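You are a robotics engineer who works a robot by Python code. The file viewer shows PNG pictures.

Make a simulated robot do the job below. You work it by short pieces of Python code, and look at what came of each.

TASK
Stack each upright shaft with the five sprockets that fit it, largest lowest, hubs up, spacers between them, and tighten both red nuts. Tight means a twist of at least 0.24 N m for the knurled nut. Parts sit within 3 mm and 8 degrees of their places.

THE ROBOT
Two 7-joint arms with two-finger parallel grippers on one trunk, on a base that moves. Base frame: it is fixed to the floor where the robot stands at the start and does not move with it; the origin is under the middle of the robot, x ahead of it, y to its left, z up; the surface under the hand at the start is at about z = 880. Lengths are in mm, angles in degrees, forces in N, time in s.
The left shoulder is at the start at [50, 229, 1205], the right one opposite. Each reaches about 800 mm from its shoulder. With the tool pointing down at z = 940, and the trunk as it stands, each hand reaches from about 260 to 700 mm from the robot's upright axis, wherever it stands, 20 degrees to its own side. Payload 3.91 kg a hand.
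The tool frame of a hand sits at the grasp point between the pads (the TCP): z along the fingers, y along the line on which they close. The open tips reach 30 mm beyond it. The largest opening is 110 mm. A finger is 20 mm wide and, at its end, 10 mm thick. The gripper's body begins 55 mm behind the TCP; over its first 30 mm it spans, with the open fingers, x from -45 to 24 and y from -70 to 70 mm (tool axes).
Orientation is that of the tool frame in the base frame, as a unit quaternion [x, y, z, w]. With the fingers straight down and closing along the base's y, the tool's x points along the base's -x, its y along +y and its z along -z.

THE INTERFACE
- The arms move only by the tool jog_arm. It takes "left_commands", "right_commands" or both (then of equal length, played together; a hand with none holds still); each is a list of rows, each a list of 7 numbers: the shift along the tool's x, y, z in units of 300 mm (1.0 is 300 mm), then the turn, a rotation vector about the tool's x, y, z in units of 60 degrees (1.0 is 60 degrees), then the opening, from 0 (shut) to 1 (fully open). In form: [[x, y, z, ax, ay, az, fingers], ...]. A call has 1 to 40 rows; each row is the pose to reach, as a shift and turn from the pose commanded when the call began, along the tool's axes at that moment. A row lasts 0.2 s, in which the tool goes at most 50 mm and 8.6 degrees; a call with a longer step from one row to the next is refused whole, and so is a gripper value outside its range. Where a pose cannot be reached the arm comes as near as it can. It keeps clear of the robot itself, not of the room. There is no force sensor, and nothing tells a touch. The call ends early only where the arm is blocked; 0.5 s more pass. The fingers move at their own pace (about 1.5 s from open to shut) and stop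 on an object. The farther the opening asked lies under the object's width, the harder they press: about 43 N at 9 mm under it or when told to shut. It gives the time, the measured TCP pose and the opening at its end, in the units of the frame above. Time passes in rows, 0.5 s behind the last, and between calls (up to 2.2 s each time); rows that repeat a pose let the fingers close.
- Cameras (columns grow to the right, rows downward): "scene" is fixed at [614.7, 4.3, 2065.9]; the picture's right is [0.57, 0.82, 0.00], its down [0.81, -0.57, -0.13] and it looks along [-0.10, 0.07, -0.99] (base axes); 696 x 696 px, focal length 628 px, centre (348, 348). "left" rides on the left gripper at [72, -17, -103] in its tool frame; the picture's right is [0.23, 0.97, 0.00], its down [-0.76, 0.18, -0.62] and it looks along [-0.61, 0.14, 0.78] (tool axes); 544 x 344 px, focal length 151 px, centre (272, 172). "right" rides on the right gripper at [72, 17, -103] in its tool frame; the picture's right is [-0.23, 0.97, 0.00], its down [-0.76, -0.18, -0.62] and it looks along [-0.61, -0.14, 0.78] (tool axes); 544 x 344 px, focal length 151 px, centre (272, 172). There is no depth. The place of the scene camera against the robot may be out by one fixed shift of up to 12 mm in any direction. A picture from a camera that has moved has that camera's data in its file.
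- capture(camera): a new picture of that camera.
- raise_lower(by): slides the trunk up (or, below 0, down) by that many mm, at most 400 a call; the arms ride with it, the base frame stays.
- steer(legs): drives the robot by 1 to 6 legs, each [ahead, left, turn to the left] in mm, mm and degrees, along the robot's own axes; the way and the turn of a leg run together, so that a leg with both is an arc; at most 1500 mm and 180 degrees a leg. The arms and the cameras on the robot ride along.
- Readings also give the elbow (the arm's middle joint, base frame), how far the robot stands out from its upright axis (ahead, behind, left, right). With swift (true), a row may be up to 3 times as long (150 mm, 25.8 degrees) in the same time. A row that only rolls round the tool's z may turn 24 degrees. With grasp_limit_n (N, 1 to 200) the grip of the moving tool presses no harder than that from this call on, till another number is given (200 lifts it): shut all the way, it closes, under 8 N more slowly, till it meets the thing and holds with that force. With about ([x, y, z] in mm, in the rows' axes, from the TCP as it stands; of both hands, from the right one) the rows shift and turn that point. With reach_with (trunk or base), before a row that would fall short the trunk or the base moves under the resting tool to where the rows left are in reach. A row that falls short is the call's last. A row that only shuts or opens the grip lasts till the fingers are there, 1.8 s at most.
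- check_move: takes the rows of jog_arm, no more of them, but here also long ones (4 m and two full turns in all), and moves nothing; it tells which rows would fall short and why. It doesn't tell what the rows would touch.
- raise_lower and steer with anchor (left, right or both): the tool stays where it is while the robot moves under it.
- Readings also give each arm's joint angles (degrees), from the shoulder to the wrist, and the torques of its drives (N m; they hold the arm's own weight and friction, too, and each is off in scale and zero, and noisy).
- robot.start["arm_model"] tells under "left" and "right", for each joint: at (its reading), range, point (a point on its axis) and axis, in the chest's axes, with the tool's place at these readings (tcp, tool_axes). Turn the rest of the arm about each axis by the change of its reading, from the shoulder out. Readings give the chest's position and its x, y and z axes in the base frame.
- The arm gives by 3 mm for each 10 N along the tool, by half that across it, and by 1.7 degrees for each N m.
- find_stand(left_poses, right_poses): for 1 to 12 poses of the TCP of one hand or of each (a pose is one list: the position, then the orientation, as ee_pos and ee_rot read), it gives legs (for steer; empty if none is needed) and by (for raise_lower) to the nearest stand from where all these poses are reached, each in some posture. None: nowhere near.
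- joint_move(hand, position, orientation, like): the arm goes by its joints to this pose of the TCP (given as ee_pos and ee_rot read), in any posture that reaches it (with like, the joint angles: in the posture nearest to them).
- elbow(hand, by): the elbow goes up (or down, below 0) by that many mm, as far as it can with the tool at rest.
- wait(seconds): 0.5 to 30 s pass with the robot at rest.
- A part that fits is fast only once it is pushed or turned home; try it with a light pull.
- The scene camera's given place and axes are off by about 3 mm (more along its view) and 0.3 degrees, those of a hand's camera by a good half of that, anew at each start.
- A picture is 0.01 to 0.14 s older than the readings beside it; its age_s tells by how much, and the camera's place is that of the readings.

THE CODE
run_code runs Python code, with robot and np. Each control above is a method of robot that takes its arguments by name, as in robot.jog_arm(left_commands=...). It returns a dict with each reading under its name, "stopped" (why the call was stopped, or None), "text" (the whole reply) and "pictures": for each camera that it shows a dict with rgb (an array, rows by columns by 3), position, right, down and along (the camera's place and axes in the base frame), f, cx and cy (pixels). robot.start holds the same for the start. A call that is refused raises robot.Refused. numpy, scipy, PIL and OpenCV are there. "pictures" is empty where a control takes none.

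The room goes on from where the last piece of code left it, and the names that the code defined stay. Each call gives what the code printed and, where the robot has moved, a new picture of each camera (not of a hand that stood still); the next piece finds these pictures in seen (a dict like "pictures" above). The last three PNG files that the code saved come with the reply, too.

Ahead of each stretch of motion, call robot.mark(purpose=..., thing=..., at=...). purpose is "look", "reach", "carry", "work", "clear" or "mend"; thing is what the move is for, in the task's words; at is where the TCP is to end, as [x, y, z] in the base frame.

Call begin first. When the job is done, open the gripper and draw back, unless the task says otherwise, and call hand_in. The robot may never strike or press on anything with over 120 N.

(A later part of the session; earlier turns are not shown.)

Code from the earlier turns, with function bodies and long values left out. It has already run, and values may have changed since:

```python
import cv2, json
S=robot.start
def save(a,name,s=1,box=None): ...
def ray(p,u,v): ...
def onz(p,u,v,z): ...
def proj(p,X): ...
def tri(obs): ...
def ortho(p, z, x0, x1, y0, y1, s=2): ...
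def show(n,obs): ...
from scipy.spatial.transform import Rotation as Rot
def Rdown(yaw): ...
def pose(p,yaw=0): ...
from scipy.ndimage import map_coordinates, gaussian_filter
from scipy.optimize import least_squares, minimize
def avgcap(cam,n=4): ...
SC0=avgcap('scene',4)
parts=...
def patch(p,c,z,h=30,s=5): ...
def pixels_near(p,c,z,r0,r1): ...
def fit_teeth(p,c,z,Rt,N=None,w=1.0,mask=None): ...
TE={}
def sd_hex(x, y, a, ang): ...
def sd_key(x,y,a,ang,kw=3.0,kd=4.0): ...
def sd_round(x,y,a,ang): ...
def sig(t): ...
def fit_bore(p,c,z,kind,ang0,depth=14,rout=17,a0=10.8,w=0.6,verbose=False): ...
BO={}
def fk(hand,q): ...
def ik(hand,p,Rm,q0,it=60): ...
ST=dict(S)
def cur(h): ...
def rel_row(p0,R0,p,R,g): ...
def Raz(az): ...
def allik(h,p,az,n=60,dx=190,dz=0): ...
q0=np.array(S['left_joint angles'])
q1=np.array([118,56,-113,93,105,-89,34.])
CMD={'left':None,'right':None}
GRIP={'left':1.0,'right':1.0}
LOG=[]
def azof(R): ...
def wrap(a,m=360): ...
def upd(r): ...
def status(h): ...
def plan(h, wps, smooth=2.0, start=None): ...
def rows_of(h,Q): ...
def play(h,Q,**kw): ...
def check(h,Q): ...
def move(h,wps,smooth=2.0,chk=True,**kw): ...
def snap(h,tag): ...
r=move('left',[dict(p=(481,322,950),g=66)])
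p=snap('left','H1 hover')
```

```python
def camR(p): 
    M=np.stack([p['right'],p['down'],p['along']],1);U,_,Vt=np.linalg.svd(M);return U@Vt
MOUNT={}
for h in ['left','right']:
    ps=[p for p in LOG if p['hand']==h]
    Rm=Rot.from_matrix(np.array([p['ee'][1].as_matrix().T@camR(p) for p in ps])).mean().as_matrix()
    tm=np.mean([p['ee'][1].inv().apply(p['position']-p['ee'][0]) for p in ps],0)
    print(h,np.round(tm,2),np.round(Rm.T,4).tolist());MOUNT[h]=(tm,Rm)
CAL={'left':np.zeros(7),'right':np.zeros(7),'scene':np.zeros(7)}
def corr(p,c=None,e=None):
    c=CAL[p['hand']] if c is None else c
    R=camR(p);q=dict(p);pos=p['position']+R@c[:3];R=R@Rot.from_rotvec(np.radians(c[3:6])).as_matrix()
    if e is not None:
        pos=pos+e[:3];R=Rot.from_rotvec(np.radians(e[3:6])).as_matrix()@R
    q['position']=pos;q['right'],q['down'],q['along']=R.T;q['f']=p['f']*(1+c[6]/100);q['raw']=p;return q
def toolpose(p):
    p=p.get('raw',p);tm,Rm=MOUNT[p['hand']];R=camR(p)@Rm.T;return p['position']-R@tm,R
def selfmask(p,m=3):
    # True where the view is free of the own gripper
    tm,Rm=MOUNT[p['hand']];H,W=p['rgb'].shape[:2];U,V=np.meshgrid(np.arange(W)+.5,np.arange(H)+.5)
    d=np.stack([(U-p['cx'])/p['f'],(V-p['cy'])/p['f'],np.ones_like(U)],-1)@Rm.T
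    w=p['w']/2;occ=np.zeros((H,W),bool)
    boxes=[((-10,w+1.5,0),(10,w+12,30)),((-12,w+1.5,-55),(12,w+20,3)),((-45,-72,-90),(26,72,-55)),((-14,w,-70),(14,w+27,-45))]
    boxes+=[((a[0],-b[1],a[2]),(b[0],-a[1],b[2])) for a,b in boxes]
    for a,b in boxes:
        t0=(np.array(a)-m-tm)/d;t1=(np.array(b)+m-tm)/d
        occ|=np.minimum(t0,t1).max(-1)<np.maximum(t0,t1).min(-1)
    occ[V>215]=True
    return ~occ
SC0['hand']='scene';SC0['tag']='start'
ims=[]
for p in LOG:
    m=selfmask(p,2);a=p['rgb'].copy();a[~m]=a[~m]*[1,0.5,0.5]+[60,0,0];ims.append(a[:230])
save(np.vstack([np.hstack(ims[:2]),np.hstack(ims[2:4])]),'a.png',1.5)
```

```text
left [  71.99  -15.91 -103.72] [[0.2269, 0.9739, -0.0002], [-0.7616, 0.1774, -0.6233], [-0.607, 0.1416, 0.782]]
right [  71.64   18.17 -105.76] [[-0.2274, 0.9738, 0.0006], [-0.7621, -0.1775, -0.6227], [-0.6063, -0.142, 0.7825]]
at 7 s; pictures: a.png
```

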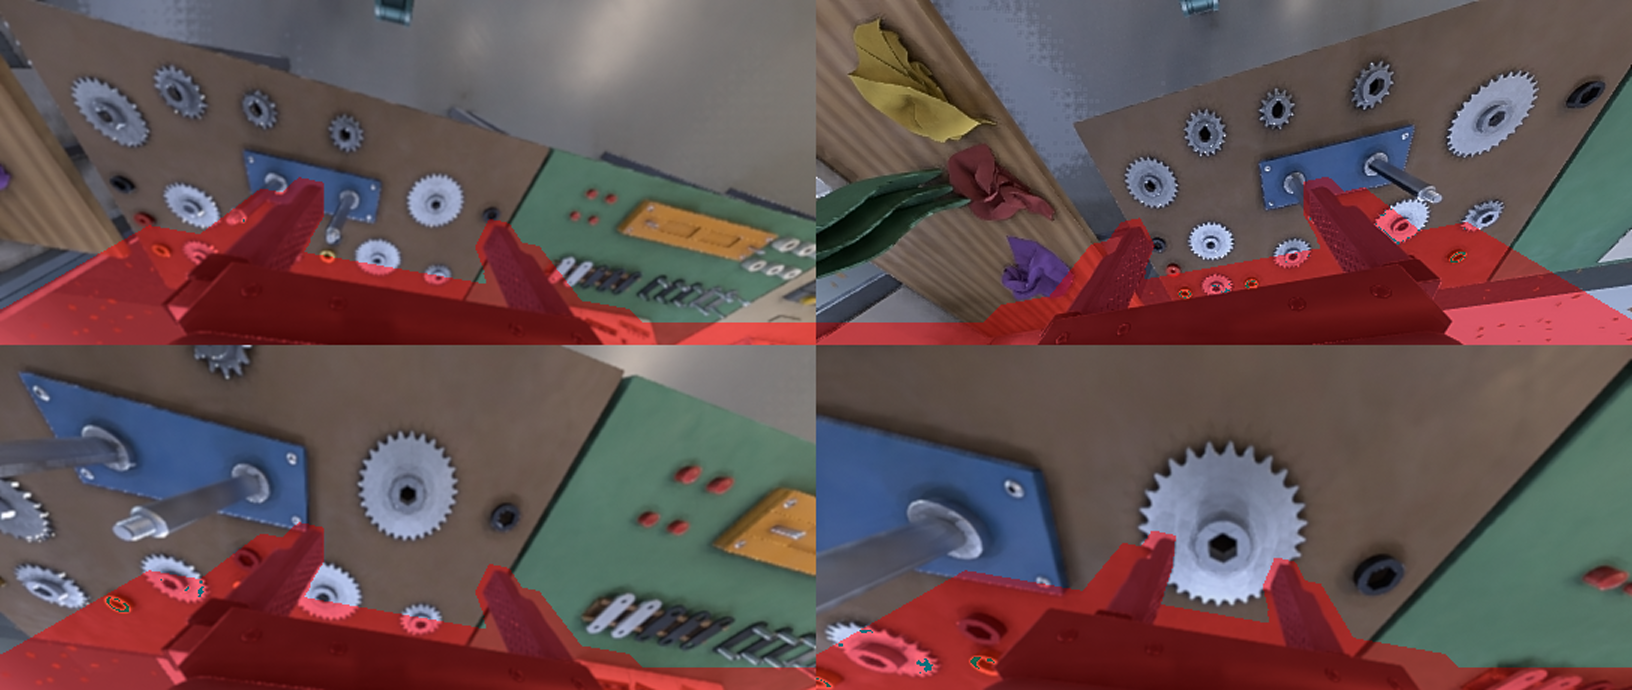

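```python
for p in LOG: print(p['hand'],np.round(p['ee'][1].inv().apply(p['position']-p['ee'][0]),2))
PALM={'left':[(0,344),(116,222),(112,208),(155,172),(398,209),(423,252),(490,344)],'right':[(70,344),(130,250),(158,205),(402,167),(429,215),(525,344)]}
def selfmask(p,m=2):
    p=p.get('raw',p)
    if p['hand']=='scene': return np.ones(p['rgb'].shape[:2],bool)
    if ('mask',m) in p: return p['mask',m]
    tm,Rm=MOUNT[p['hand']];H,W=p['rgb'].shape[:2];U,V=np.meshgrid(np.arange(W)+.5,np.arange(H)+.5)
    tm=np.array([72,-17.5 if p['hand']=='left' else 17,-103.])
    d=np.stack([(U-p['cx'])/p['f'],(V-p['cy'])/p['f'],np.ones_like(U)],-1)@Rm.T
    w=p['w']/2;occ=np.zeros((H,W),np.uint8);cv2.fillPoly(occ,[np.array(PALM[p['hand']])],1);occ=occ>0
    boxes=[((-10,w+1.5,0),(10,w+12,30)),((-12,w+1.5,-55),(12,w+20,3)),((-14,w,-70),(14,w+22,-48))]
    boxes+=[((a[0],-b[1],a[2]),(b[0],-a[1],b[2])) for a,b in boxes]
    for a,b in boxes:
        t0=(np.array(a)-m-tm)/d;t1=(np.array(b)+m-tm)/d
        occ|=np.minimum(t0,t1).max(-1)<np.maximum(t0,t1).min(-1)
    p['mask',m]=~occ
    return ~occ
SH={'hex':np.array([510.,-15.]),'key':np.array([510.,135.])}
def shaftfree(p,X,z,rad=16):
    o=p['position'];ok=np.ones(len(X),bool)
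    for c in SH.values():
        for zz in np.arange(max(z,895),1056,8.):
            if zz>o[2]-5: break
            Y=o[:2]+(X-o[:2])*(o[2]-zz)/(o[2]-z);ok&=np.hypot(*(Y-c).T)>rad
    return ok
NT={k:int(TE[k]['N']) for k in TE}
MAP={k:(TE[k]['c'] if k in TE else BO[k]['c'])+[-5,-1.5] for k in parts}
ONTABLE=set(parts)
ZD,ZH,ZS=884.,899.,894.
def observe(p,names=None,verbose=True):
    # pixel observations of the centres of discs (teeth) and bores
    q=corr(p);M=selfmask(p);out=[]
    for k in (names or sorted(ONTABLE)):
        c=MAP[k]+([5,1.5] if p['hand']=='scene' and not CAL['scene'].any() else 0)
        z=ZH if k in TE else ZS
        d=np.r_[c,z]-q['position']
        if d@q['along']<20: continue
        u,v=proj(q,np.r_[c,z]);H,W=M.shape
        if not(8<u<W-8 and 8<v<H-8): continue
        obl=np.degrees(np.arctan2(np.hypot(*d[:2]),-d[2]));mmpx=(d@q['along'])/q['f']
        if obl>55 or mmpx>3.6: continue
        if k in TE:
            Rt=TE[k]['R']+3;X,I,U,V=pixels_near(q,c,ZD,Rt-9,Rt+4);mk=lambda U,V,X:M[V,U]&shaftfree(q,X,ZD)
            th=np.linspace(0,6.28,36);e=proj(q,np.stack([c[0]+Rt*np.cos(th),c[1]+Rt*np.sin(th),np.full(36,ZD)],1))
            ins=((e>0)&(e<[W,H])).all(1).mean()
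            if len(X) and mk(U,V,X).mean()*ins>0.7:
                t=fit_teeth(q,c,ZD,Rt,N=NT[k],w=mmpx,mask=mk);t=fit_teeth(q,t['c'],ZD,Rt,N=NT[k],w=mmpx,mask=mk)
                out.append(dict(k=k,lvl='disc',uv=proj(q,np.r_[t['c'],ZD]),obl=obl,R=t['R'],ph=t['ph'],c=t['c']));c=t['c']
        X,I,U,V=pixels_near(q,c,z,0,17)
        if len(X) and (M[V,U]&shaftfree(q,X,z)).mean()>0.97 and k[0]!='d':
            kind='hex' if k[0] in 'Hd' else 'key' if k[0] in 'Kb' else 'round'
            b=fit_bore(q,c,z,kind,BO[k]['ang'],depth=z-880,a0=BO[k]['a'],w=0.45*mmpx)
            out.append(dict(k=k,lvl='hub' if k in TE else 'sp' if k[0]!='n' else 'nut',uv=proj(q,np.r_[b['c'],z]),obl=obl,R=b['a'],ph=b['ang'],c=b['c']))
    p['obs']=out
    if verbose:
        for o in out: print('  ',p['hand'],p['tag'],o['k'],o['lvl'],'obl %.0f'%o['obl'],np.round(o['c']-MAP[o['k']],1),'R %.1f ph %.1f'%(o['R'],o['ph']))
    return out
observe(SC0,verbose=False)
for p in LOG: observe(p)
```

```text
left [  71.72  -16.56 -104.34]
right [  71.64   18.17 -105.76]
left [  72.1   -15.23 -104.21]
left [  72.13  -15.96 -102.6 ]
   left start H1 disc obl 26 [ 0.3 -0.3] R 61.4 ph 8.6
   left start H1 hub obl 26 [-1.  -0.9] R 9.3 ph 18.5
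   left start H2 disc obl 50 [-0.3 -3.1] R 54.5 ph 3.4
   left start H2 hub obl 50 [-3.  -0.7] R 9.7 ph 52.8
   left start H5 disc obl 17 [-1.4 -0.6] R 29.2 ph 9.5
   left start H5 hub obl 17 [-0.8 -1. ] R 9.2 ph 5.6
   left start K2 disc obl 49 [-1.3 -3.6] R 51.2 ph 4.0
   left start K2 hub obl 49 [-0.  -2.3] R 8.5 ph 155.7
   left start K4 disc obl 40 [-1.6 -2.4] R 35.0 ph 11.7
   left start K4 hub obl 40 [-2.   0.1] R 10.4 ph 155.2
   left start K5 disc obl 30 [-1.2 -2. ] R 27.7 ph 8.6
   left start K5 hub obl 30 [-2.  -0.8] R 10.2 ph 177.1
   right start H1 disc obl 46 [1.3 0.9] R 60.1 ph 9.0
   right start H1 hub obl 46 [-0.1 -1.9] R 10.7 ph 17.9
   right start H2 disc obl 35 [ 2.5 -2.2] R 52.2 ph 3.8
   right start H2 hub obl 35 [ 0.4 -2.1] R 10.2 ph 46.2
   right start H4 disc obl 55 [2.6 1. ] R 36.2 ph 15.8
   right start H4 hub obl 55 [-0.8 -2.2] R 10.5 ph 12.5
   right start H5 disc obl 28 [ 0.7 -0.2] R 28.2 ph 9.4
   right start H5 hub obl 28 [ 0.4 -0.8] R 10.2 ph 4.8
   right start K2 disc obl 27 [ 1.3 -3. ] R 50.0 ph 4.3
   right start K2 hub obl 27 [ 0.7 -1.6] R 10.6 ph 164.2
   right start K4 disc obl 11 [ 0.5 -1.8] R 34.1 ph 12.1
   right start K4 hub obl 11 [ 0.6 -1.8] R 10.0 ph 160.3
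   right start K5 disc obl 13 [ 0.5 -1.4] R 26.0 ph 8.5
   right start K5 hub obl 13 [ 0.6 -1.3] R 10.5 ph 172.1
   left H1 high H1 disc obl 13 [-0.9  0.1] R 61.1 ph 8.8
   left H1 high H1 hub obl 13 [-1.5 -0. ] R 10.0 ph 14.7
   left H1 high H4 disc obl 44 [ 0.3 -0.3] R 37.0 ph 15.6
   left H1 high H4 hub obl 44 [-2.1 -1.1] R 9.2 ph 7.9
   left H1 high K1 hub obl 42 [-2.7 -0.1] R 9.7 ph 281.0
   left H1 hover H1 disc obl 26 [-0.2  0.3] R 61.1 ph 8.9
   left H1 hover H1 hub obl 26 [-1.5  0. ] R 10.3 ph 15.6
at 7 s; pictures: none, as the robot has not moved
```

```python
from scipy.sparse import lil_matrix
LV={'disc':884.,'hub':897.,'sp':893.,'nut':894.}
def BA(pics,sp=0.5,sr=0.12,verbose=True):
    global ZD,ZH,ZS
    names=sorted(MAP);lv=list(LV);n=len(names)
    def unpack(x):
        cal={'left':x[0:7],'right':x[7:14],'scene':x[14:21]}
        L=dict(zip(lv,x[21:25]));P=dict(zip(names,x[25:25+2*n].reshape(n,2)));E=x[25+2*n:].reshape(-1,6)
        return cal,L,P,E
    def res(x):
        cal,L,P,E=unpack(x);r=[]
        for i,p in enumerate(pics):
            if p['obs']:
                q=corr(p,cal[p['hand']],E[i]);X=np.array([np.r_[P[o['k']],L[o['lvl']]] for o in p['obs']])
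                s=np.array([(0.12 if o['lvl']=='disc' else 0.2)*(1+(o['obl']/40)**2)*(1.3 if p['hand']=='left' else 1) for o in p['obs']])
                r.append(((proj(q,X)-np.array([o['uv'] for o in p['obs']]))/s[:,None]).ravel())
            r.append(E[i]/np.r_[[sp]*3,[sr]*3]*(100 if p['hand']=='scene' else 1))
        for h in ['left','right']: r.append(cal[h]/[1.5,1.5,1.5,.2,.2,.2,.05])
        r.append(cal['scene']/[7,7,8,.3,.3,.3,.05])
        r.append([(L[k]-LV[k])/5 for k in lv]);r.append(np.concatenate([(P[k]-MAP[k])/20 for k in names]))
        return np.concatenate(r)
    x0=np.r_[CAL['left'],CAL['right'],CAL['scene'],[LV[k] for k in lv],np.concatenate([MAP[k] for k in names]),np.zeros(6*len(pics))]
    o=least_squares(res,x0,loss='soft_l1',f_scale=2)
    cal,L,P,E=unpack(o.x);sd=np.sqrt(np.diag(np.linalg.inv(o.jac.T@o.jac)))
    CAL.update(cal);LV.update(L);MAP.update(P);ZD,ZH,ZS=L['disc'],L['hub'],L['sp']
    for i,p in enumerate(pics): p['E']=E[i]
    if verbose:
        print('rms',np.sqrt(np.mean(o.fun**2)).round(2))
        for i,h in enumerate(['left','right','scene']): print(h,np.round(cal[h],2),'world/tool shift',np.round((MOUNT[h][1] if h!='scene' else camR(SC0))@cal[h][:3],2),'sd',np.round(sd[7*i:7*i+7],2))
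        print({k:round(v,1) for k,v in L.items()},np.round(sd[21:25],1))
        for i,p in enumerate(pics[-6:]): print(p['hand'],p['tag'],np.round(p['E'],2))
BA([SC0]+LOG)
print({k:np.round(v,1).tolist() for k,v in MAP.items()})
observe(SC0,verbose=False)
for p in LOG: observe(p,verbose=False)
BA([SC0]+LOG)
observe(LOG[-1]);
```

```text
rms 0.28
left [-0.08  0.48  0.19 -0.03  0.07 -0.06  0.  ] world/tool shift [-0.49  0.03 -0.15] sd [1.31 1.25 1.17 0.14 0.13 0.14 0.05]
right [ 0.01 -0.63  0.06  0.04  0.03  0.02 -0.  ] world/tool shift [0.44 0.11 0.44] sd [1.28 1.28 1.18 0.15 0.13 0.13 0.05]
scene [-2.72 -0.53 -2.92  0.12 -0.08  0.01 -0.  ] world/tool shift [-1.7  -2.14  2.97] sd [4.06 4.21 3.17 0.2  0.19 0.13 0.05]
{'disc': np.float64(885.1), 'hub': np.float64(897.9), 'sp': np.float64(893.1), 'nut': np.float64(894.0)} [1.9 1.9 5.  5. ]
scene start [-0. -0.  0.  0.  0. -0.]
left start [-0.03  0.03 -0.02  0.01  0.02  0.02]
right start [-0.05  0.01 -0.05  0.02  0.01  0.  ]
left H1 high [ 0.11  0.02  0.04  0.   -0.04  0.01]
left H1 hover [-0.02 -0.04 -0.   -0.01  0.01 -0.  ]
{'H1': [480.3, 322.4], 'H2': [620.2, -216.6], 'H3': [702.1, -26.0], 'H4': [693.6, 397.8], 'H5': [386.8, 116.3], 'K1': [671.4, 220.1], 'K2': [453.8, -296.9], 'K3': [769.6, -241.3], 'K4': [390.4, -164.6], 'K5': [383.5, -36.4], 'd1': [479.5, 457.6], 'd2': [797.2, 269.0], 'd3': [630.3, 101.5], 'd4': [595.9, -343.7], 'b1': [806.0, 383.4], 'b2': [692.9, 88.5], 'b3': [779.9, -142.5], 'b4': [773.6, -336.4], 'n1': [816.5, 171.8], 'n2': [681.4, -337.1]}
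rms 0.27
left [-0.13  0.54  0.1  -0.03  0.06 -0.07  0.  ] world/tool shift [-0.51 -0.02 -0.26] sd [1.31 1.25 1.17 0.14 0.13 0.14 0.05]
right [ 0.02 -0.58  0.03  0.04  0.03  0.02 -0.  ] world/tool shift [0.42 0.12 0.39] sd [1.28 1.28 1.18 0.15 0.13 0.13 0.05]
scene [-2.88 -0.56 -2.84  0.12 -0.08  0.01 -0.  ] world/tool shift [-1.82 -2.24  2.89] sd [4.06 4.21 3.17 0.2  0.19 0.13 0.05]
{'disc': np.float64(885.2), 'hub': np.float64(898.0), 'sp': np.float64(893.1), 'nut': np.float64(894.0)} [1.9 1.9 5.  5. ]
scene start [-0. -0.  0.  0.  0. -0.]
left start [-0.03  0.03 -0.02  0.01  0.02  0.03]
right start [-0.05  0.01 -0.04  0.02  0.01  0.  ]
left H1 high [ 0.1   0.01  0.05  0.   -0.04  0.01]
left H1 hover [-0.01 -0.05  0.   -0.01  0.01 -0.  ]
   left H1 hover H1 disc obl 25 [0.1 0.1] R 60.8 ph 9.0
   left H1 hover H1 hub obl 25 [-0.2  0.1] R 10.4 ph 15.7
at 7 s; pictures: none, as the robot has not moved
```

```python
def toolcam(p,tm=None):
    p=p.get('raw',p);h=p['hand'];Rm=MOUNT[h][1];c=CAL[h]
    tm=np.array([72,-17 if h=='left' else 17,-103.]) if tm is None else tm
    R=Rm@Rot.from_rotvec(np.radians(c[3:6])).as_matrix()
    q=dict(p);q['position']=tm;q['right'],q['down'],q['along']=R.T;return q
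def tipimg(p,z=30,s=10):
    q=toolcam(p);a=ortho(q,z,-25,25,-75,75,s).copy()
    a=(255*(a/255.)**0.7).astype(np.uint8)
    for y in [-p['w']/2,p['w']/2]: cv2.line(a,(int((75-y)*s),0),(int((75-y)*s),a.shape[0]),(255,255,0),1)
    for x in [-10,10]: cv2.line(a,(0,int((25-x)*s)),(a.shape[1],int((25-x)*s)),(255,255,0),1)
    return a[60:420]
save(np.vstack([tipimg(p) for p in [LOG[0],LOG[3],LOG[1]]]),'a.png')
```

```text
at 7 s; pictures: a.png
```

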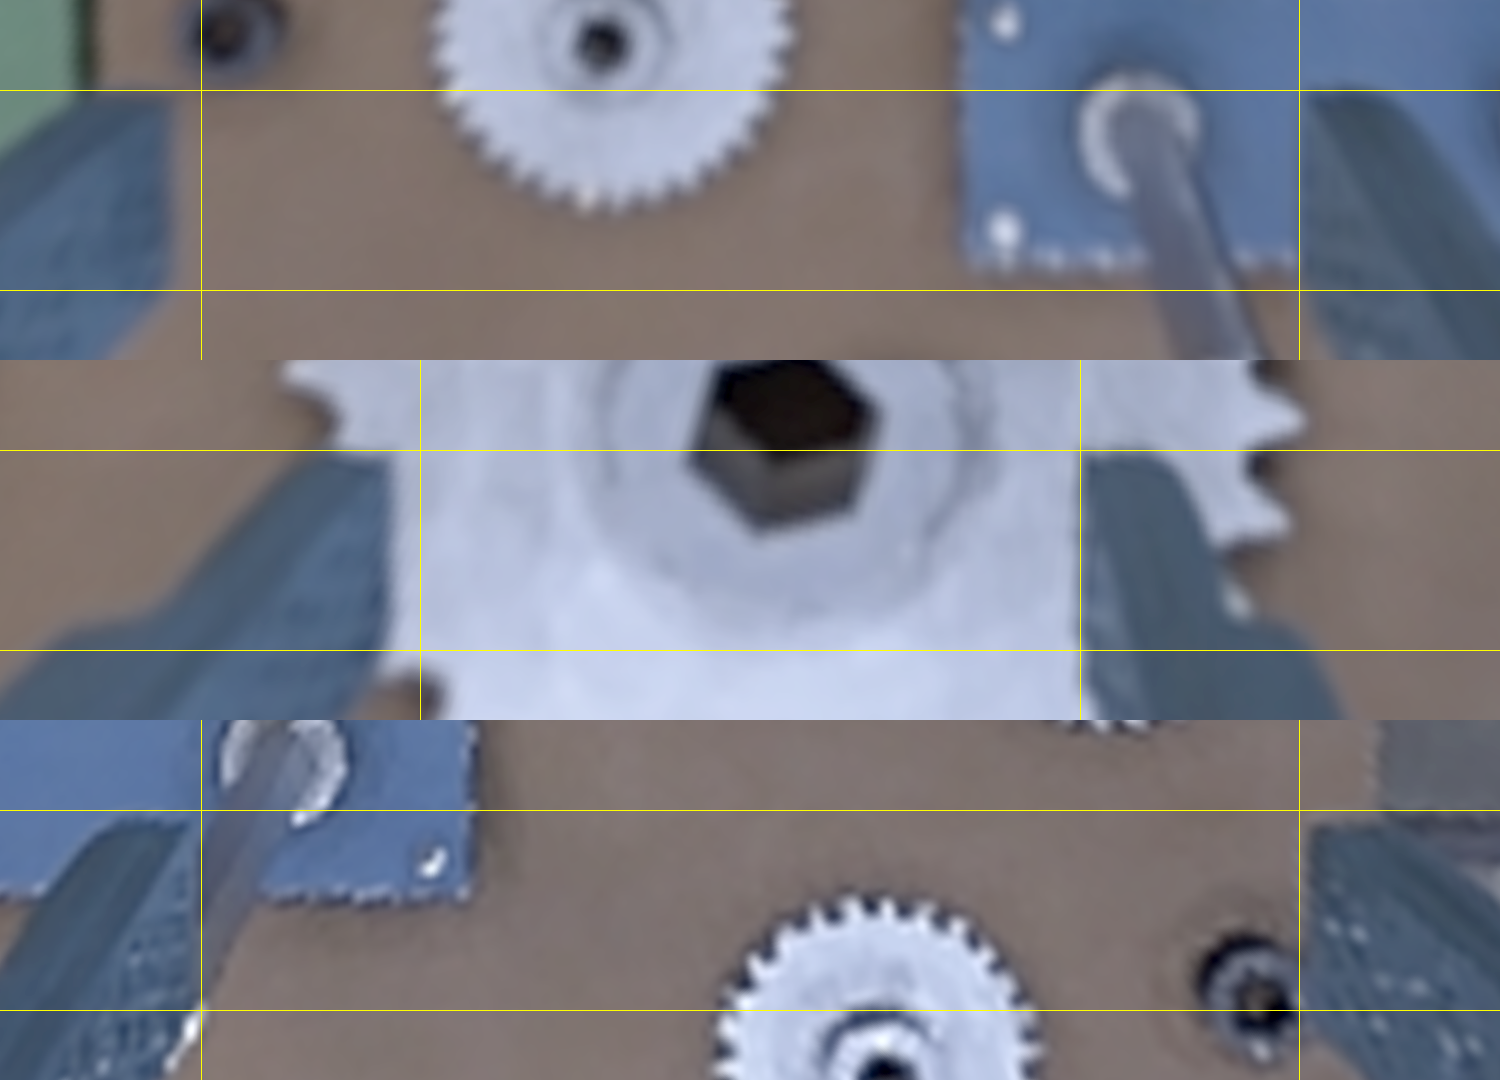

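```python
TM={'left':np.array([72.3,-18.3,-103.]),'right':np.array([72.5,17.,-104.5])}
def tcp(p):
    p=p.get('raw',p);q=corr(p);_,R=toolpose(p);return q['position']-R@TM[p['hand']],R
def taz(p):
    R=toolpose(p)[1];return np.degrees(np.arctan2(R[1,0],R[0,0]))
def ttilt(p): return np.round(np.degrees(toolpose(p)[1][:2,2]),2)
p=LOG[-1];T,R=tcp(p);print(T,taz(p),ttilt(p))
tgt=np.r_[MAP['H1'],LV['disc']+2.3+30]
goal=CMD['left'][0]+tgt-T;print(goal)
robot.mark(purpose='reach',thing='largest hex-bore sprocket',at=[float(v) for v in goal])
def grip(h,Q,g=0,**kw):
    Q=np.vstack([Q,np.r_[Q[-1,:4],g]]);t=check(h,Q)
    if 'every row' not in t: print(t);raise RuntimeError('check')
    r=play(h,Q,**kw);status(h);return r
Q=plan('left',[dict(p=goal,v=18,g=60)],smooth=1.5);print(np.round(Q,1))
r=grip('left',Q)
p=snap('left','H1 gripped');save(p['rgb'],'a.png',5,(140,20,420,230));print(tcp(p)[0],taz(p),ttilt(p))
observe(p,['H1']);
```

```text
[481.09260887 324.65305314 950.87645965] -179.88256153775825 [0.01 0.01]
[480.19092245 319.63778883 916.66879874]
[[480.9 321.7 945.6 180.   65.2]
 [480.6 320.8 933.3 180.   63. ]
 [480.3 319.9 921.  180.   60.8]
 [480.2 319.6 916.7 180.   60. ]]
left meas [480.3 320.2 915.2] az -180.0 tilt [-0.11  0.11] w 39.3 q [  96   54 -116   92   93  -69   37] tq [12.62, -0.99, 4.5, -0.35, 0.01, -0.06, -0.04] | meas-cmd [ 0.1  0.6 -1.5] daz 0.0 | chest [-0.2, -0.3, 1204.4] t 9.0 stopped None
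[480.552465   321.75702413 917.25495646] -179.94812271867528 [-0.19  0.12]
   left H1 gripped H1 disc obl 31 [ 0.3 -0.3] R 61.0 ph 8.9
   left H1 gripped H1 hub obl 31 [ 0.  -0.3] R 10.4 ph 15.8
at 9 s; pictures: scene, left, a.png
```

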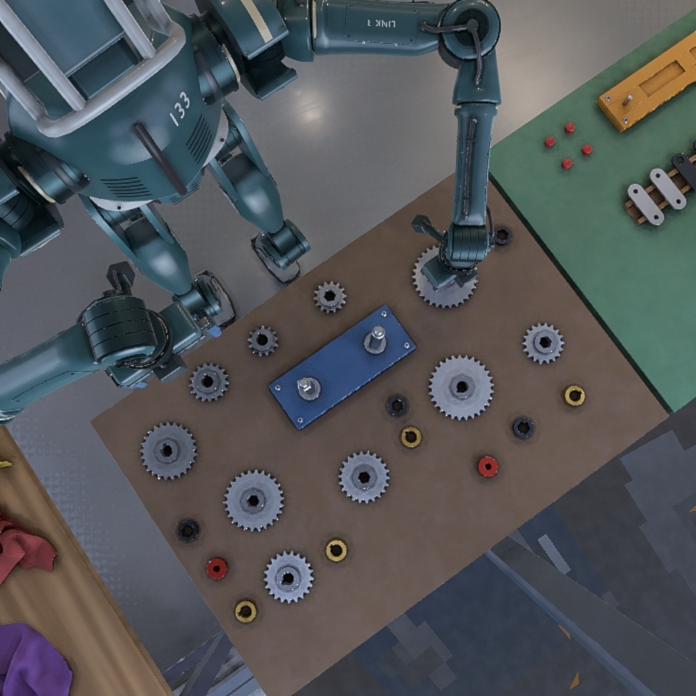

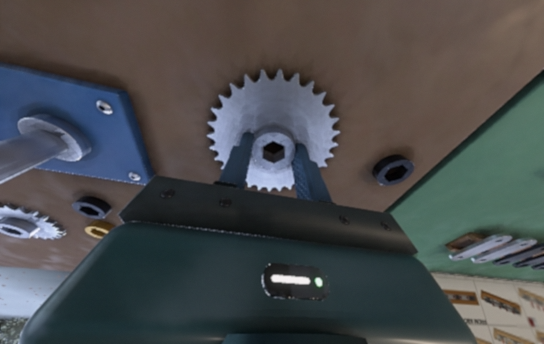

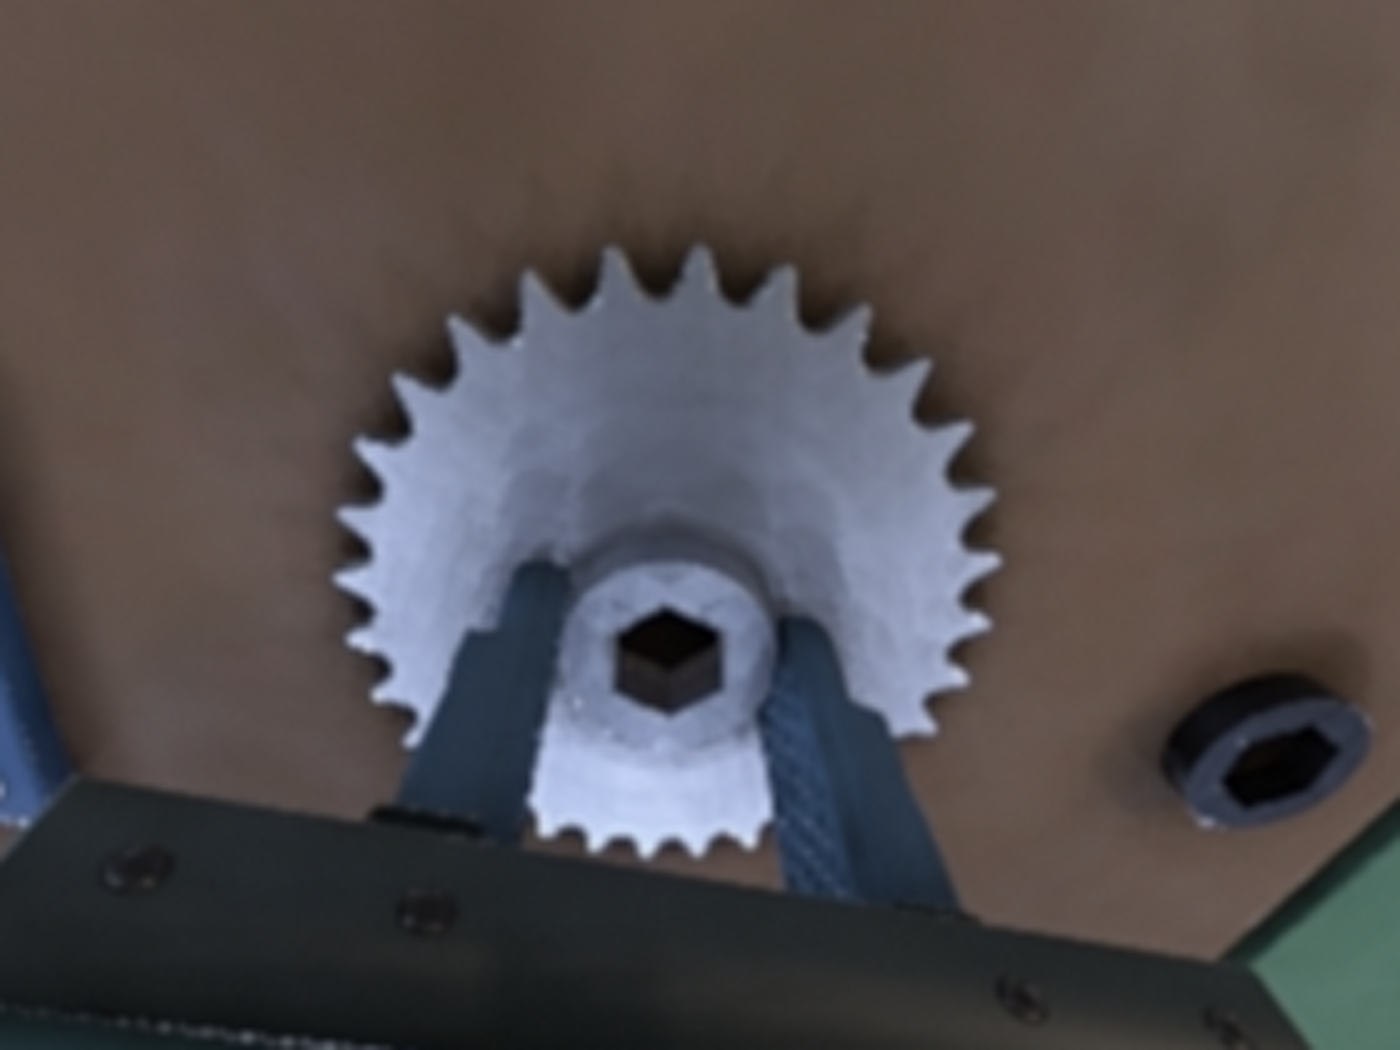

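```python
robot.mark(purpose='carry',thing='largest hex-bore sprocket',at=[504,72,1105])
r=move('left',[dict(z=960,v=30),dict(p=(484,280,1105),az=186),dict(p=(504,72,1105),az=196)])
p=snap('left','H1 near shaft');save(p['rgb'],'a.png',6,(110,20,370,220));print(tcp(p)[0],taz(p),ttilt(p))
ONTABLE.discard('H1')
pr=snap('right','H1 near shaft');save(pr['rgb'],'b.png',5,(230,20,544,220))
```

```text
left meas [ 508.2   71.5 1103.1] az -163.8 tilt [-0.03  0.23] w 39.3 q [ 110   20 -104   80  110  -87   74] tq [17.36, 1.31, 5.78, -1.76, -0.07, 0.07, -0.07] | meas-cmd [ 4.2 -0.5 -1.9] daz 0.2 | chest [-0.5, -0.7, 1203.5] t 11.8 stopped None
[ 507.98315456   73.05424987 1103.16722714] -163.81926552964006 [-0.02  0.06]
at 12 s; pictures: scene, left, a.png, b.png
```

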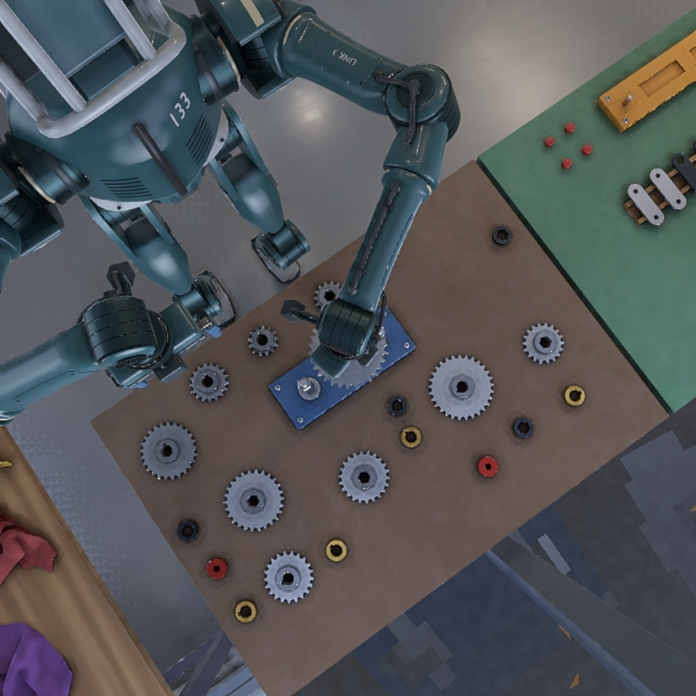

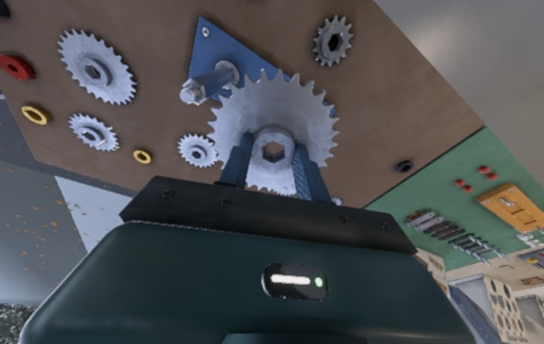

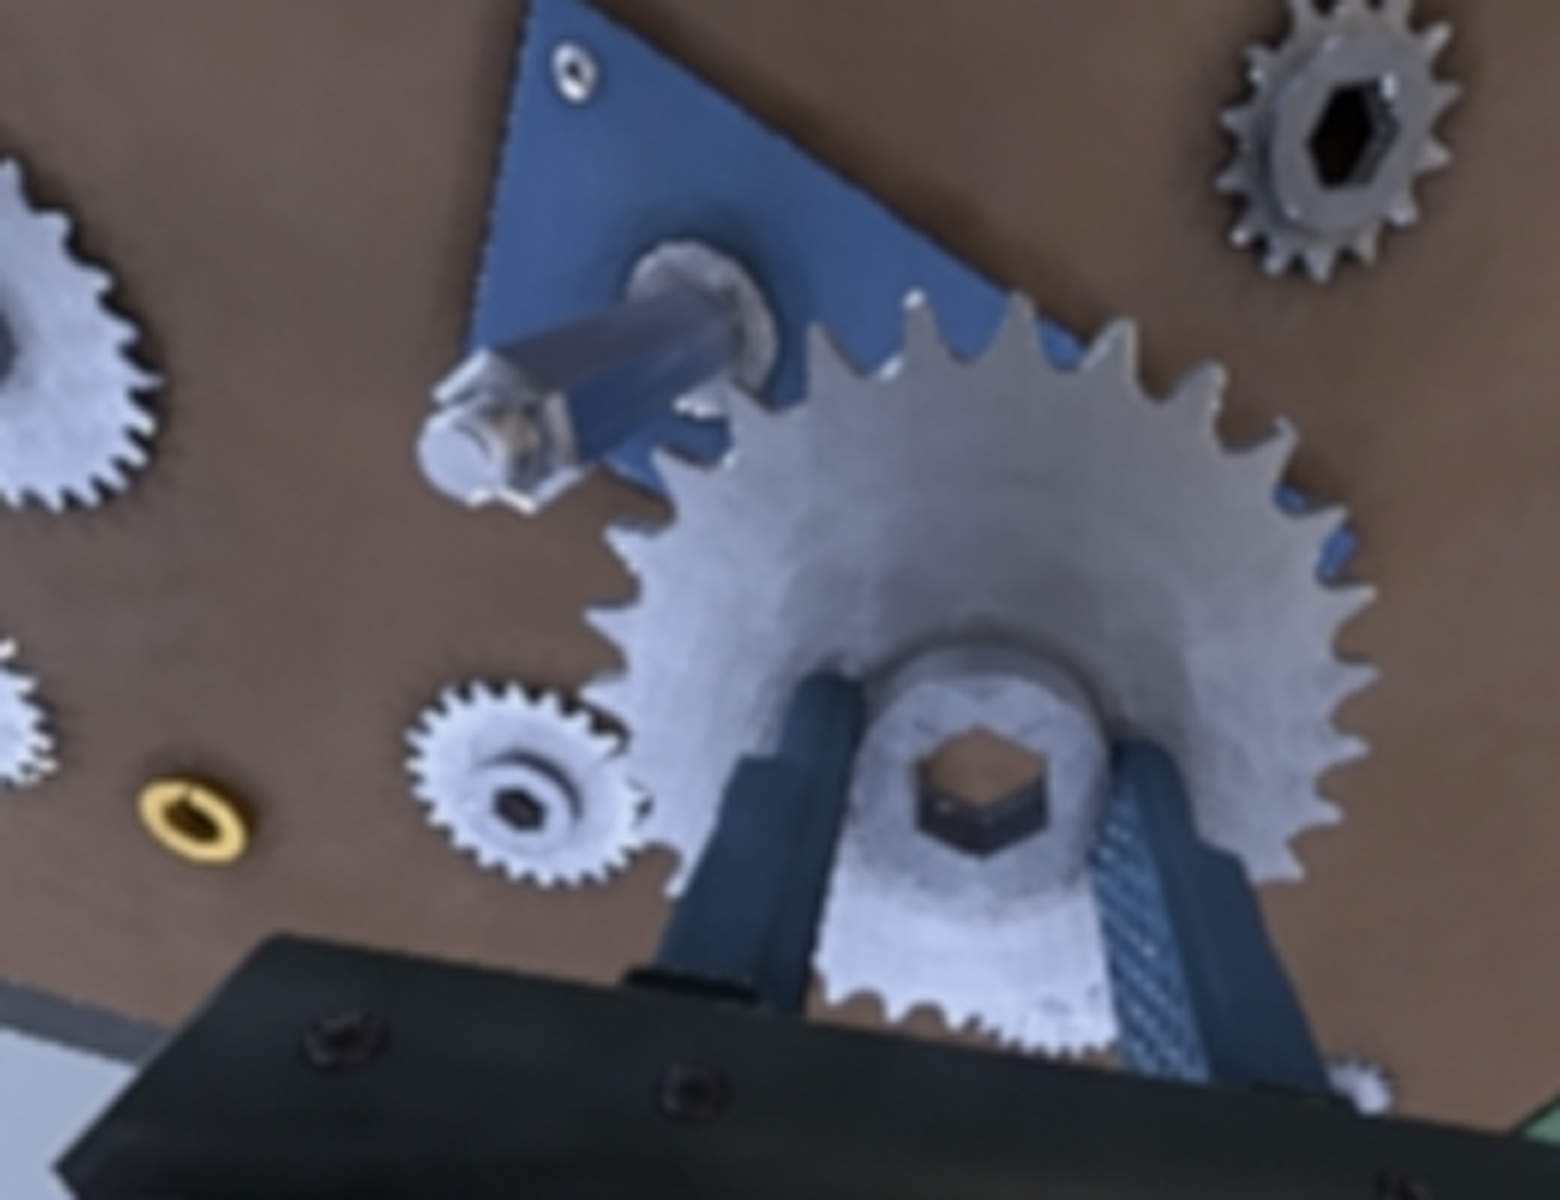

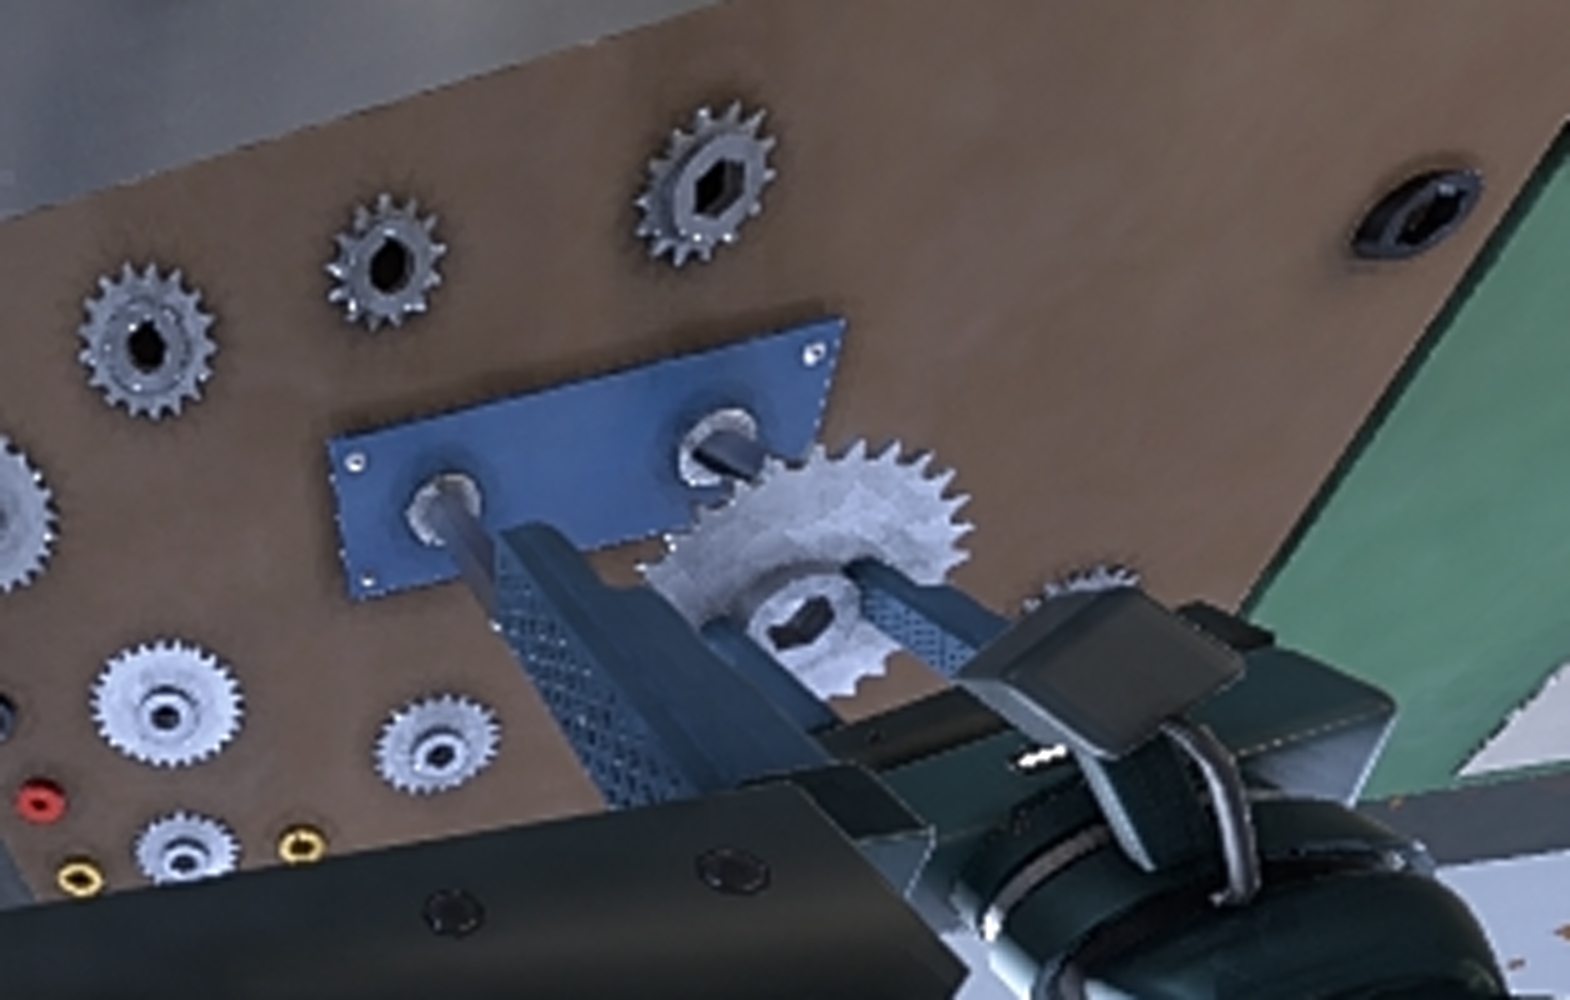

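```python
pl=LOG[-2]
observe(pl,['H2','K3','H5','b3','b4','n2','d4','K4']);observe(LOG[4],['H1'])
LOG[-1]['obs']=[]
BA([SC0]+LOG)
def overlay(p,curves,center,h=30,s=12,gam=0.8):
    q=corr(p);u,v=proj(q,center);u0,v0=int(u-h),int(v-h)
    a=cv2.copyMakeBorder(q['rgb'],200,200,200,200,cv2.BORDER_CONSTANT)[v0+200:v0+200+2*h,u0+200:u0+200+2*h]
    a=cv2.resize(a,None,fx=s,fy=s,interpolation=cv2.INTER_CUBIC);a=(255*(a/255.)**gam).astype(np.uint8)
    for c,col in curves:
        uv=(proj(q,c)-[u0,v0])*s-.5
        cv2.polylines(a,[np.round(uv*16).astype(np.int32)],False,col,1,cv2.LINE_AA,4)
    return a
def circ(c,r,z,n=48,ph=0):
    t=np.radians(ph)+np.linspace(0,2*np.pi,n+1);return np.stack([c[0]+r*np.cos(t),c[1]+r*np.sin(t),np.full(n+1,z)],1)
def hexmodel(c,ang,a=9.7,z1=1037,z2=1053,rs=6.5,zc=898,rc=20.5):
    R=a/np.cos(np.pi/6);top=circ(c,R,z1,6,ang);bot=circ(c,R,zc,6,ang)
    return [(top,(255,255,0)),(circ(c,rs,z2),(0,255,0)),(circ(c,rc,zc),(0,255,0))]+[(np.array([top[i],bot[i]]),(255,0,0)) for i in range(6)]
c=(510,-15.5)
save(np.hstack([patch(corr(pl),c,1037,25,14),patch(corr(pl),c,1053,25,14)]),'a.png')
save(overlay(pl,hexmodel(c,31),np.r_[c,1000],40,16),'b.png')
```

```text
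left H1 near shaft H2 disc obl 45 [-1.3 -1.2] R 52.7 ph 3.5
   left H1 near shaft H2 hub obl 45 [-1.8 -1. ] R 10.0 ph 51.5
   left H1 near shaft K3 disc obl 54 [-1.2 -1.3] R 42.9 ph 0.7
   left H1 near shaft K3 hub obl 54 [-1.9 -0.5] R 9.8 ph 272.7
   left H1 near shaft H5 disc obl 18 [-0.8 -0.4] R 28.6 ph 8.9
   left H1 near shaft H5 hub obl 18 [-1.2 -0.1] R 10.2 ph 6.4
   left H1 near shaft b3 sp obl 51 [-3.6 -0.5] R 10.1 ph 187.1
   left H1 near shaft n2 nut obl 55 [-0.8 -2.9] R 5.4 ph 0.0
   left H1 gripped H1 disc obl 31 [ 0.3 -0.3] R 61.0 ph 8.9
   left H1 gripped H1 hub obl 31 [ 0.  -0.3] R 10.4 ph 15.8
rms 0.28
left [-0.47  0.69  0.31 -0.07  0.05 -0.06 -0.  ] world/tool shift [-0.82 -0.29 -0.18] sd [1.19 1.18 1.11 0.12 0.11 0.12 0.05]
right [-0.09 -0.56 -0.07  0.05  0.01  0.06 -0.  ] world/tool shift [0.49 0.02 0.3 ] sd [1.23 1.25 1.16 0.15 0.13 0.13 0.05]
scene [-3.57 -0.56 -2.53  0.11 -0.06  0.08 -0.  ] world/tool shift [-2.24 -2.79  2.58] sd [3.96 4.11 2.52 0.2  0.19 0.11 0.05]
{'disc': np.float64(885.7), 'hub': np.float64(898.4), 'sp': np.float64(891.7), 'nut': np.float64(894.8)} [1.4 1.4 2.5 1.9]
right start [-0.05  0.   -0.03  0.02  0.01 -0.02]
left H1 high [ 0.06 -0.05  0.05 -0.02 -0.03 -0.01]
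left H1 hover [ 0.02 -0.16  0.   -0.03  0.   -0.01]
left H1 gripped [-0.06  0.08 -0.01  0.01  0.01  0.01]
left H1 near shaft [ 0.16  0.1  -0.04  0.04 -0.05  0.06]
right H1 near shaft [0. 0. 0. 0. 0. 0.]
at 12 s; pictures: a.png, b.png
```

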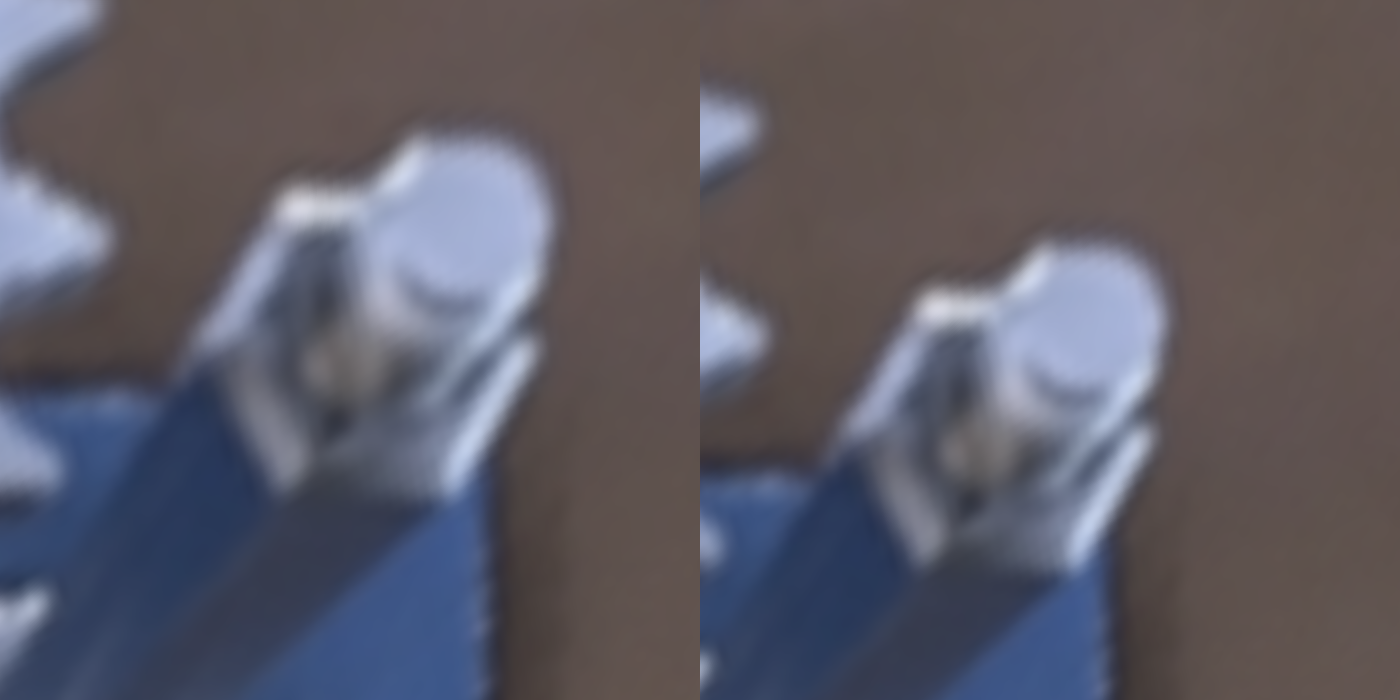

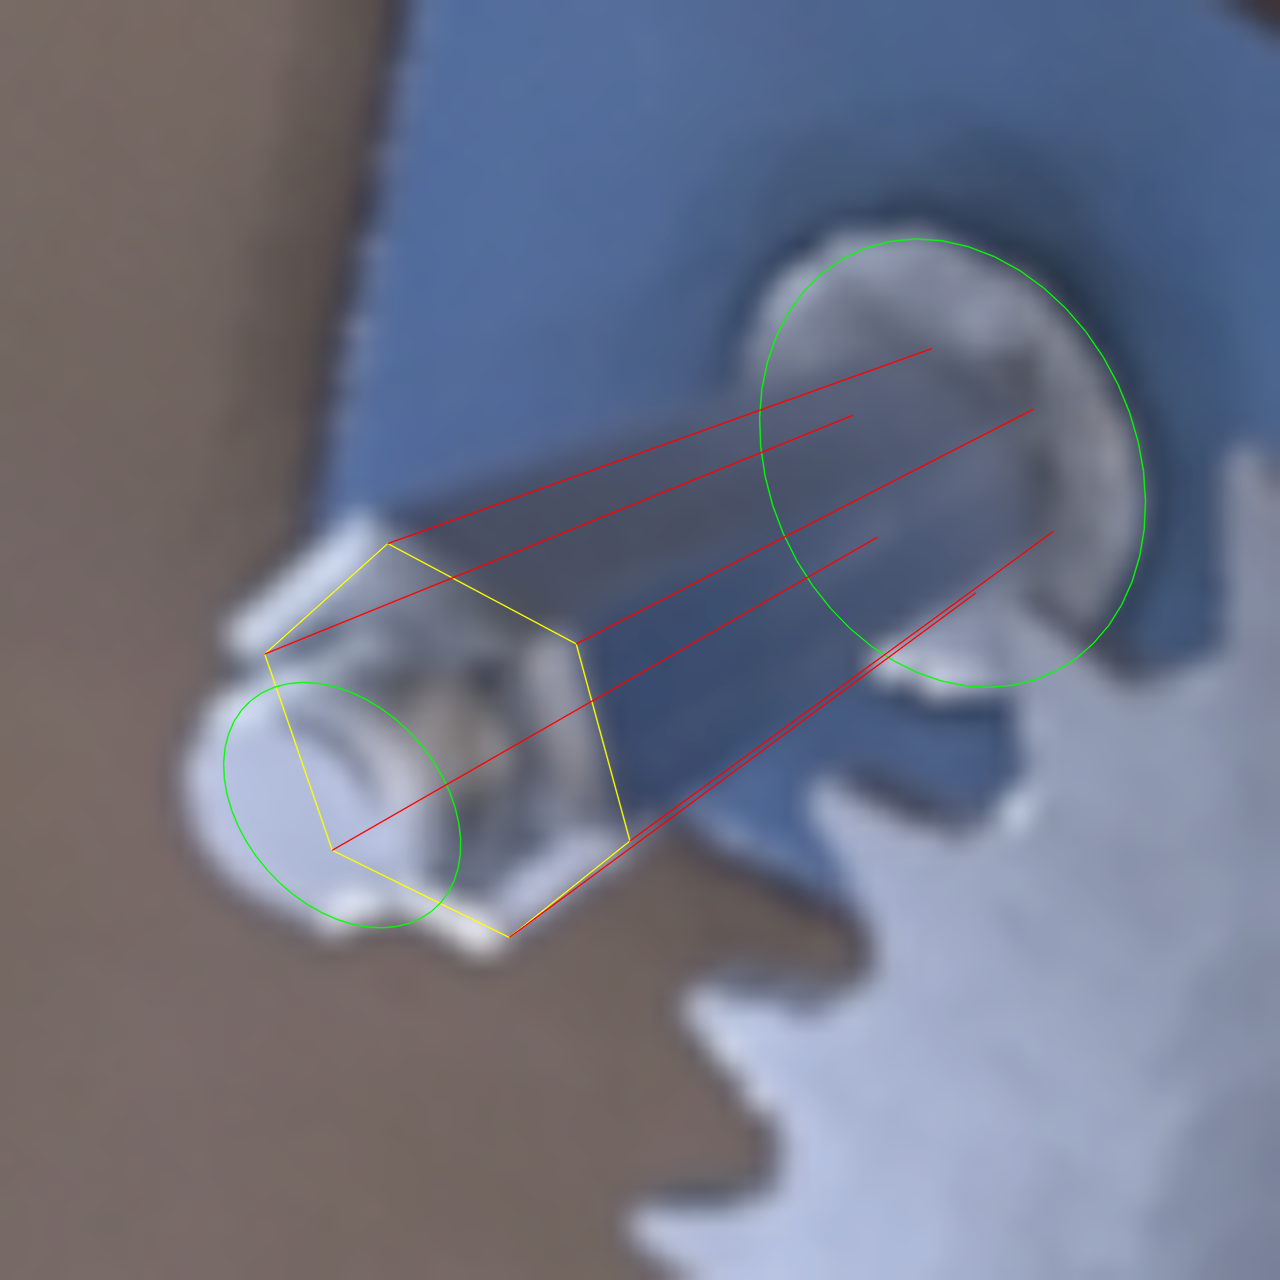

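```python
def corrE(p): return corr(p,None,p.get('E'))
def edge_pts(q,c,r,z,feat,ths,span=3.,sign=-1):
    # strongest radial step of feat near the circle; returns xy in the plane z, and strength
    rs=r+np.arange(-span,span+.01,.1);out=[]
    for t in np.radians(ths):
        P=np.stack([c[0]+rs*np.cos(t),c[1]+rs*np.sin(t),np.full(len(rs),z)],1);uv=proj(q,P)-.5
        if uv.min()<1 or uv[:,0].max()>feat.shape[1]-2 or uv[:,1].max()>feat.shape[0]-2: continue
        v=map_coordinates(feat,[uv[:,1],uv[:,0]],order=3,prefilter=False);d=np.gradient(v)*10;d=d*sign if sign else np.abs(d)
        i=np.argmax(d)
        if 0<i<len(rs)-1: out.append((*P[i,:2],d[i],np.degrees(t)))
    return np.array(out)
def fit_circle(P,c,r,fix=False):
    o=least_squares(lambda x:np.r_[np.hypot(P[:,0]-x[0],P[:,1]-x[1])-x[2],(x[2]-r)*(30 if fix else 0.01)],[c[0],c[1],r],loss='soft_l1',f_scale=.2)
    return o.x,np.sqrt(np.mean(o.fun[:-1]**2))
for nm,c in SH.items():
  for p in [SC0]+LOG[:6]:
    q=corrE(p);feat=q['rgb'][...,0].astype(float)
    azc=np.degrees(np.arctan2(q['position'][1]-c[1],q['position'][0]-c[0]))
    for z in [896]:
        P=edge_pts(q,c,20.5,z,feat,azc+np.arange(-135,136,5),span=4)
        if len(P)<20: continue
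        M=selfmask(p);uv=proj(q,np.c_[P[:,:2],np.full(len(P),z)]).astype(int);P=P[M[uv[:,1],uv[:,0]]]
        if len(P)<20: continue
        x,e=fit_circle(P,c,20.5);d=np.r_[c,z]-q['position']
        print(nm,p['hand'],p['tag'],np.round(x,1),'rms %.2f'%e,len(P),'slope',np.round(d[:2]/-d[2],2))
q=corrE(SC0)
save(np.hstack([patch(q,SH['hex'],1039,25,14),patch(q,SH['key'],1039,25,14)]),'a.png')
save(np.hstack([overlay(LOG[2],[(circ(SH['key'],r,z),(0,255,0)) for r,z in [(10,1039),(6,1055)]],np.r_[SH['key'],1040],30,12),overlay(LOG[1],[(circ(SH['key'],r,z),(0,255,0)) for r,z in [(10,1039),(6,1055)]],np.r_[SH['key'],1000],30,12)]),'b.png')
```

```text
hex scene start [510.2 -16.5  20.6] rms 0.39 55 slope [-0.09 -0.01]
hex left start [513.  -19.2  21.8] rms 0.46 37 slope [ 0.49 -0.48]
hex right start [513.2 -15.   20.7] rms 0.33 48 slope [0.42 0.22]
hex left H1 high [511.9 -21.5  21.3] rms 1.46 28 slope [ 0.32 -1.05]
hex left H1 near shaft [511.9 -17.1  21.3] rms 0.70 53 slope [ 0.21 -0.16]
key scene start [510.2 134.3  20.5] rms 0.35 55 slope [-0.09  0.11]
key left start [513.1 133.3  21. ] rms 0.52 55 slope [ 0.49 -0.16]
key right start [513.1 137.2  20.7] rms 0.47 48 slope [0.42 0.56]
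key left H1 high [512.5 130.7  21.4] rms 0.32 50 slope [ 0.32 -0.56]
key left H1 hover [510.4 134.3  20.4] rms 1.84 36 slope [ 0.64 -1.08]
key left H1 gripped [509.2 135.7  20.5] rms 1.72 50 slope [ 0.81 -1.35]
key left H1 near shaft [508.7 133.6  19.6] rms 2.17 35 slope [0.21 0.32]
at 12 s; pictures: a.png, b.png
```

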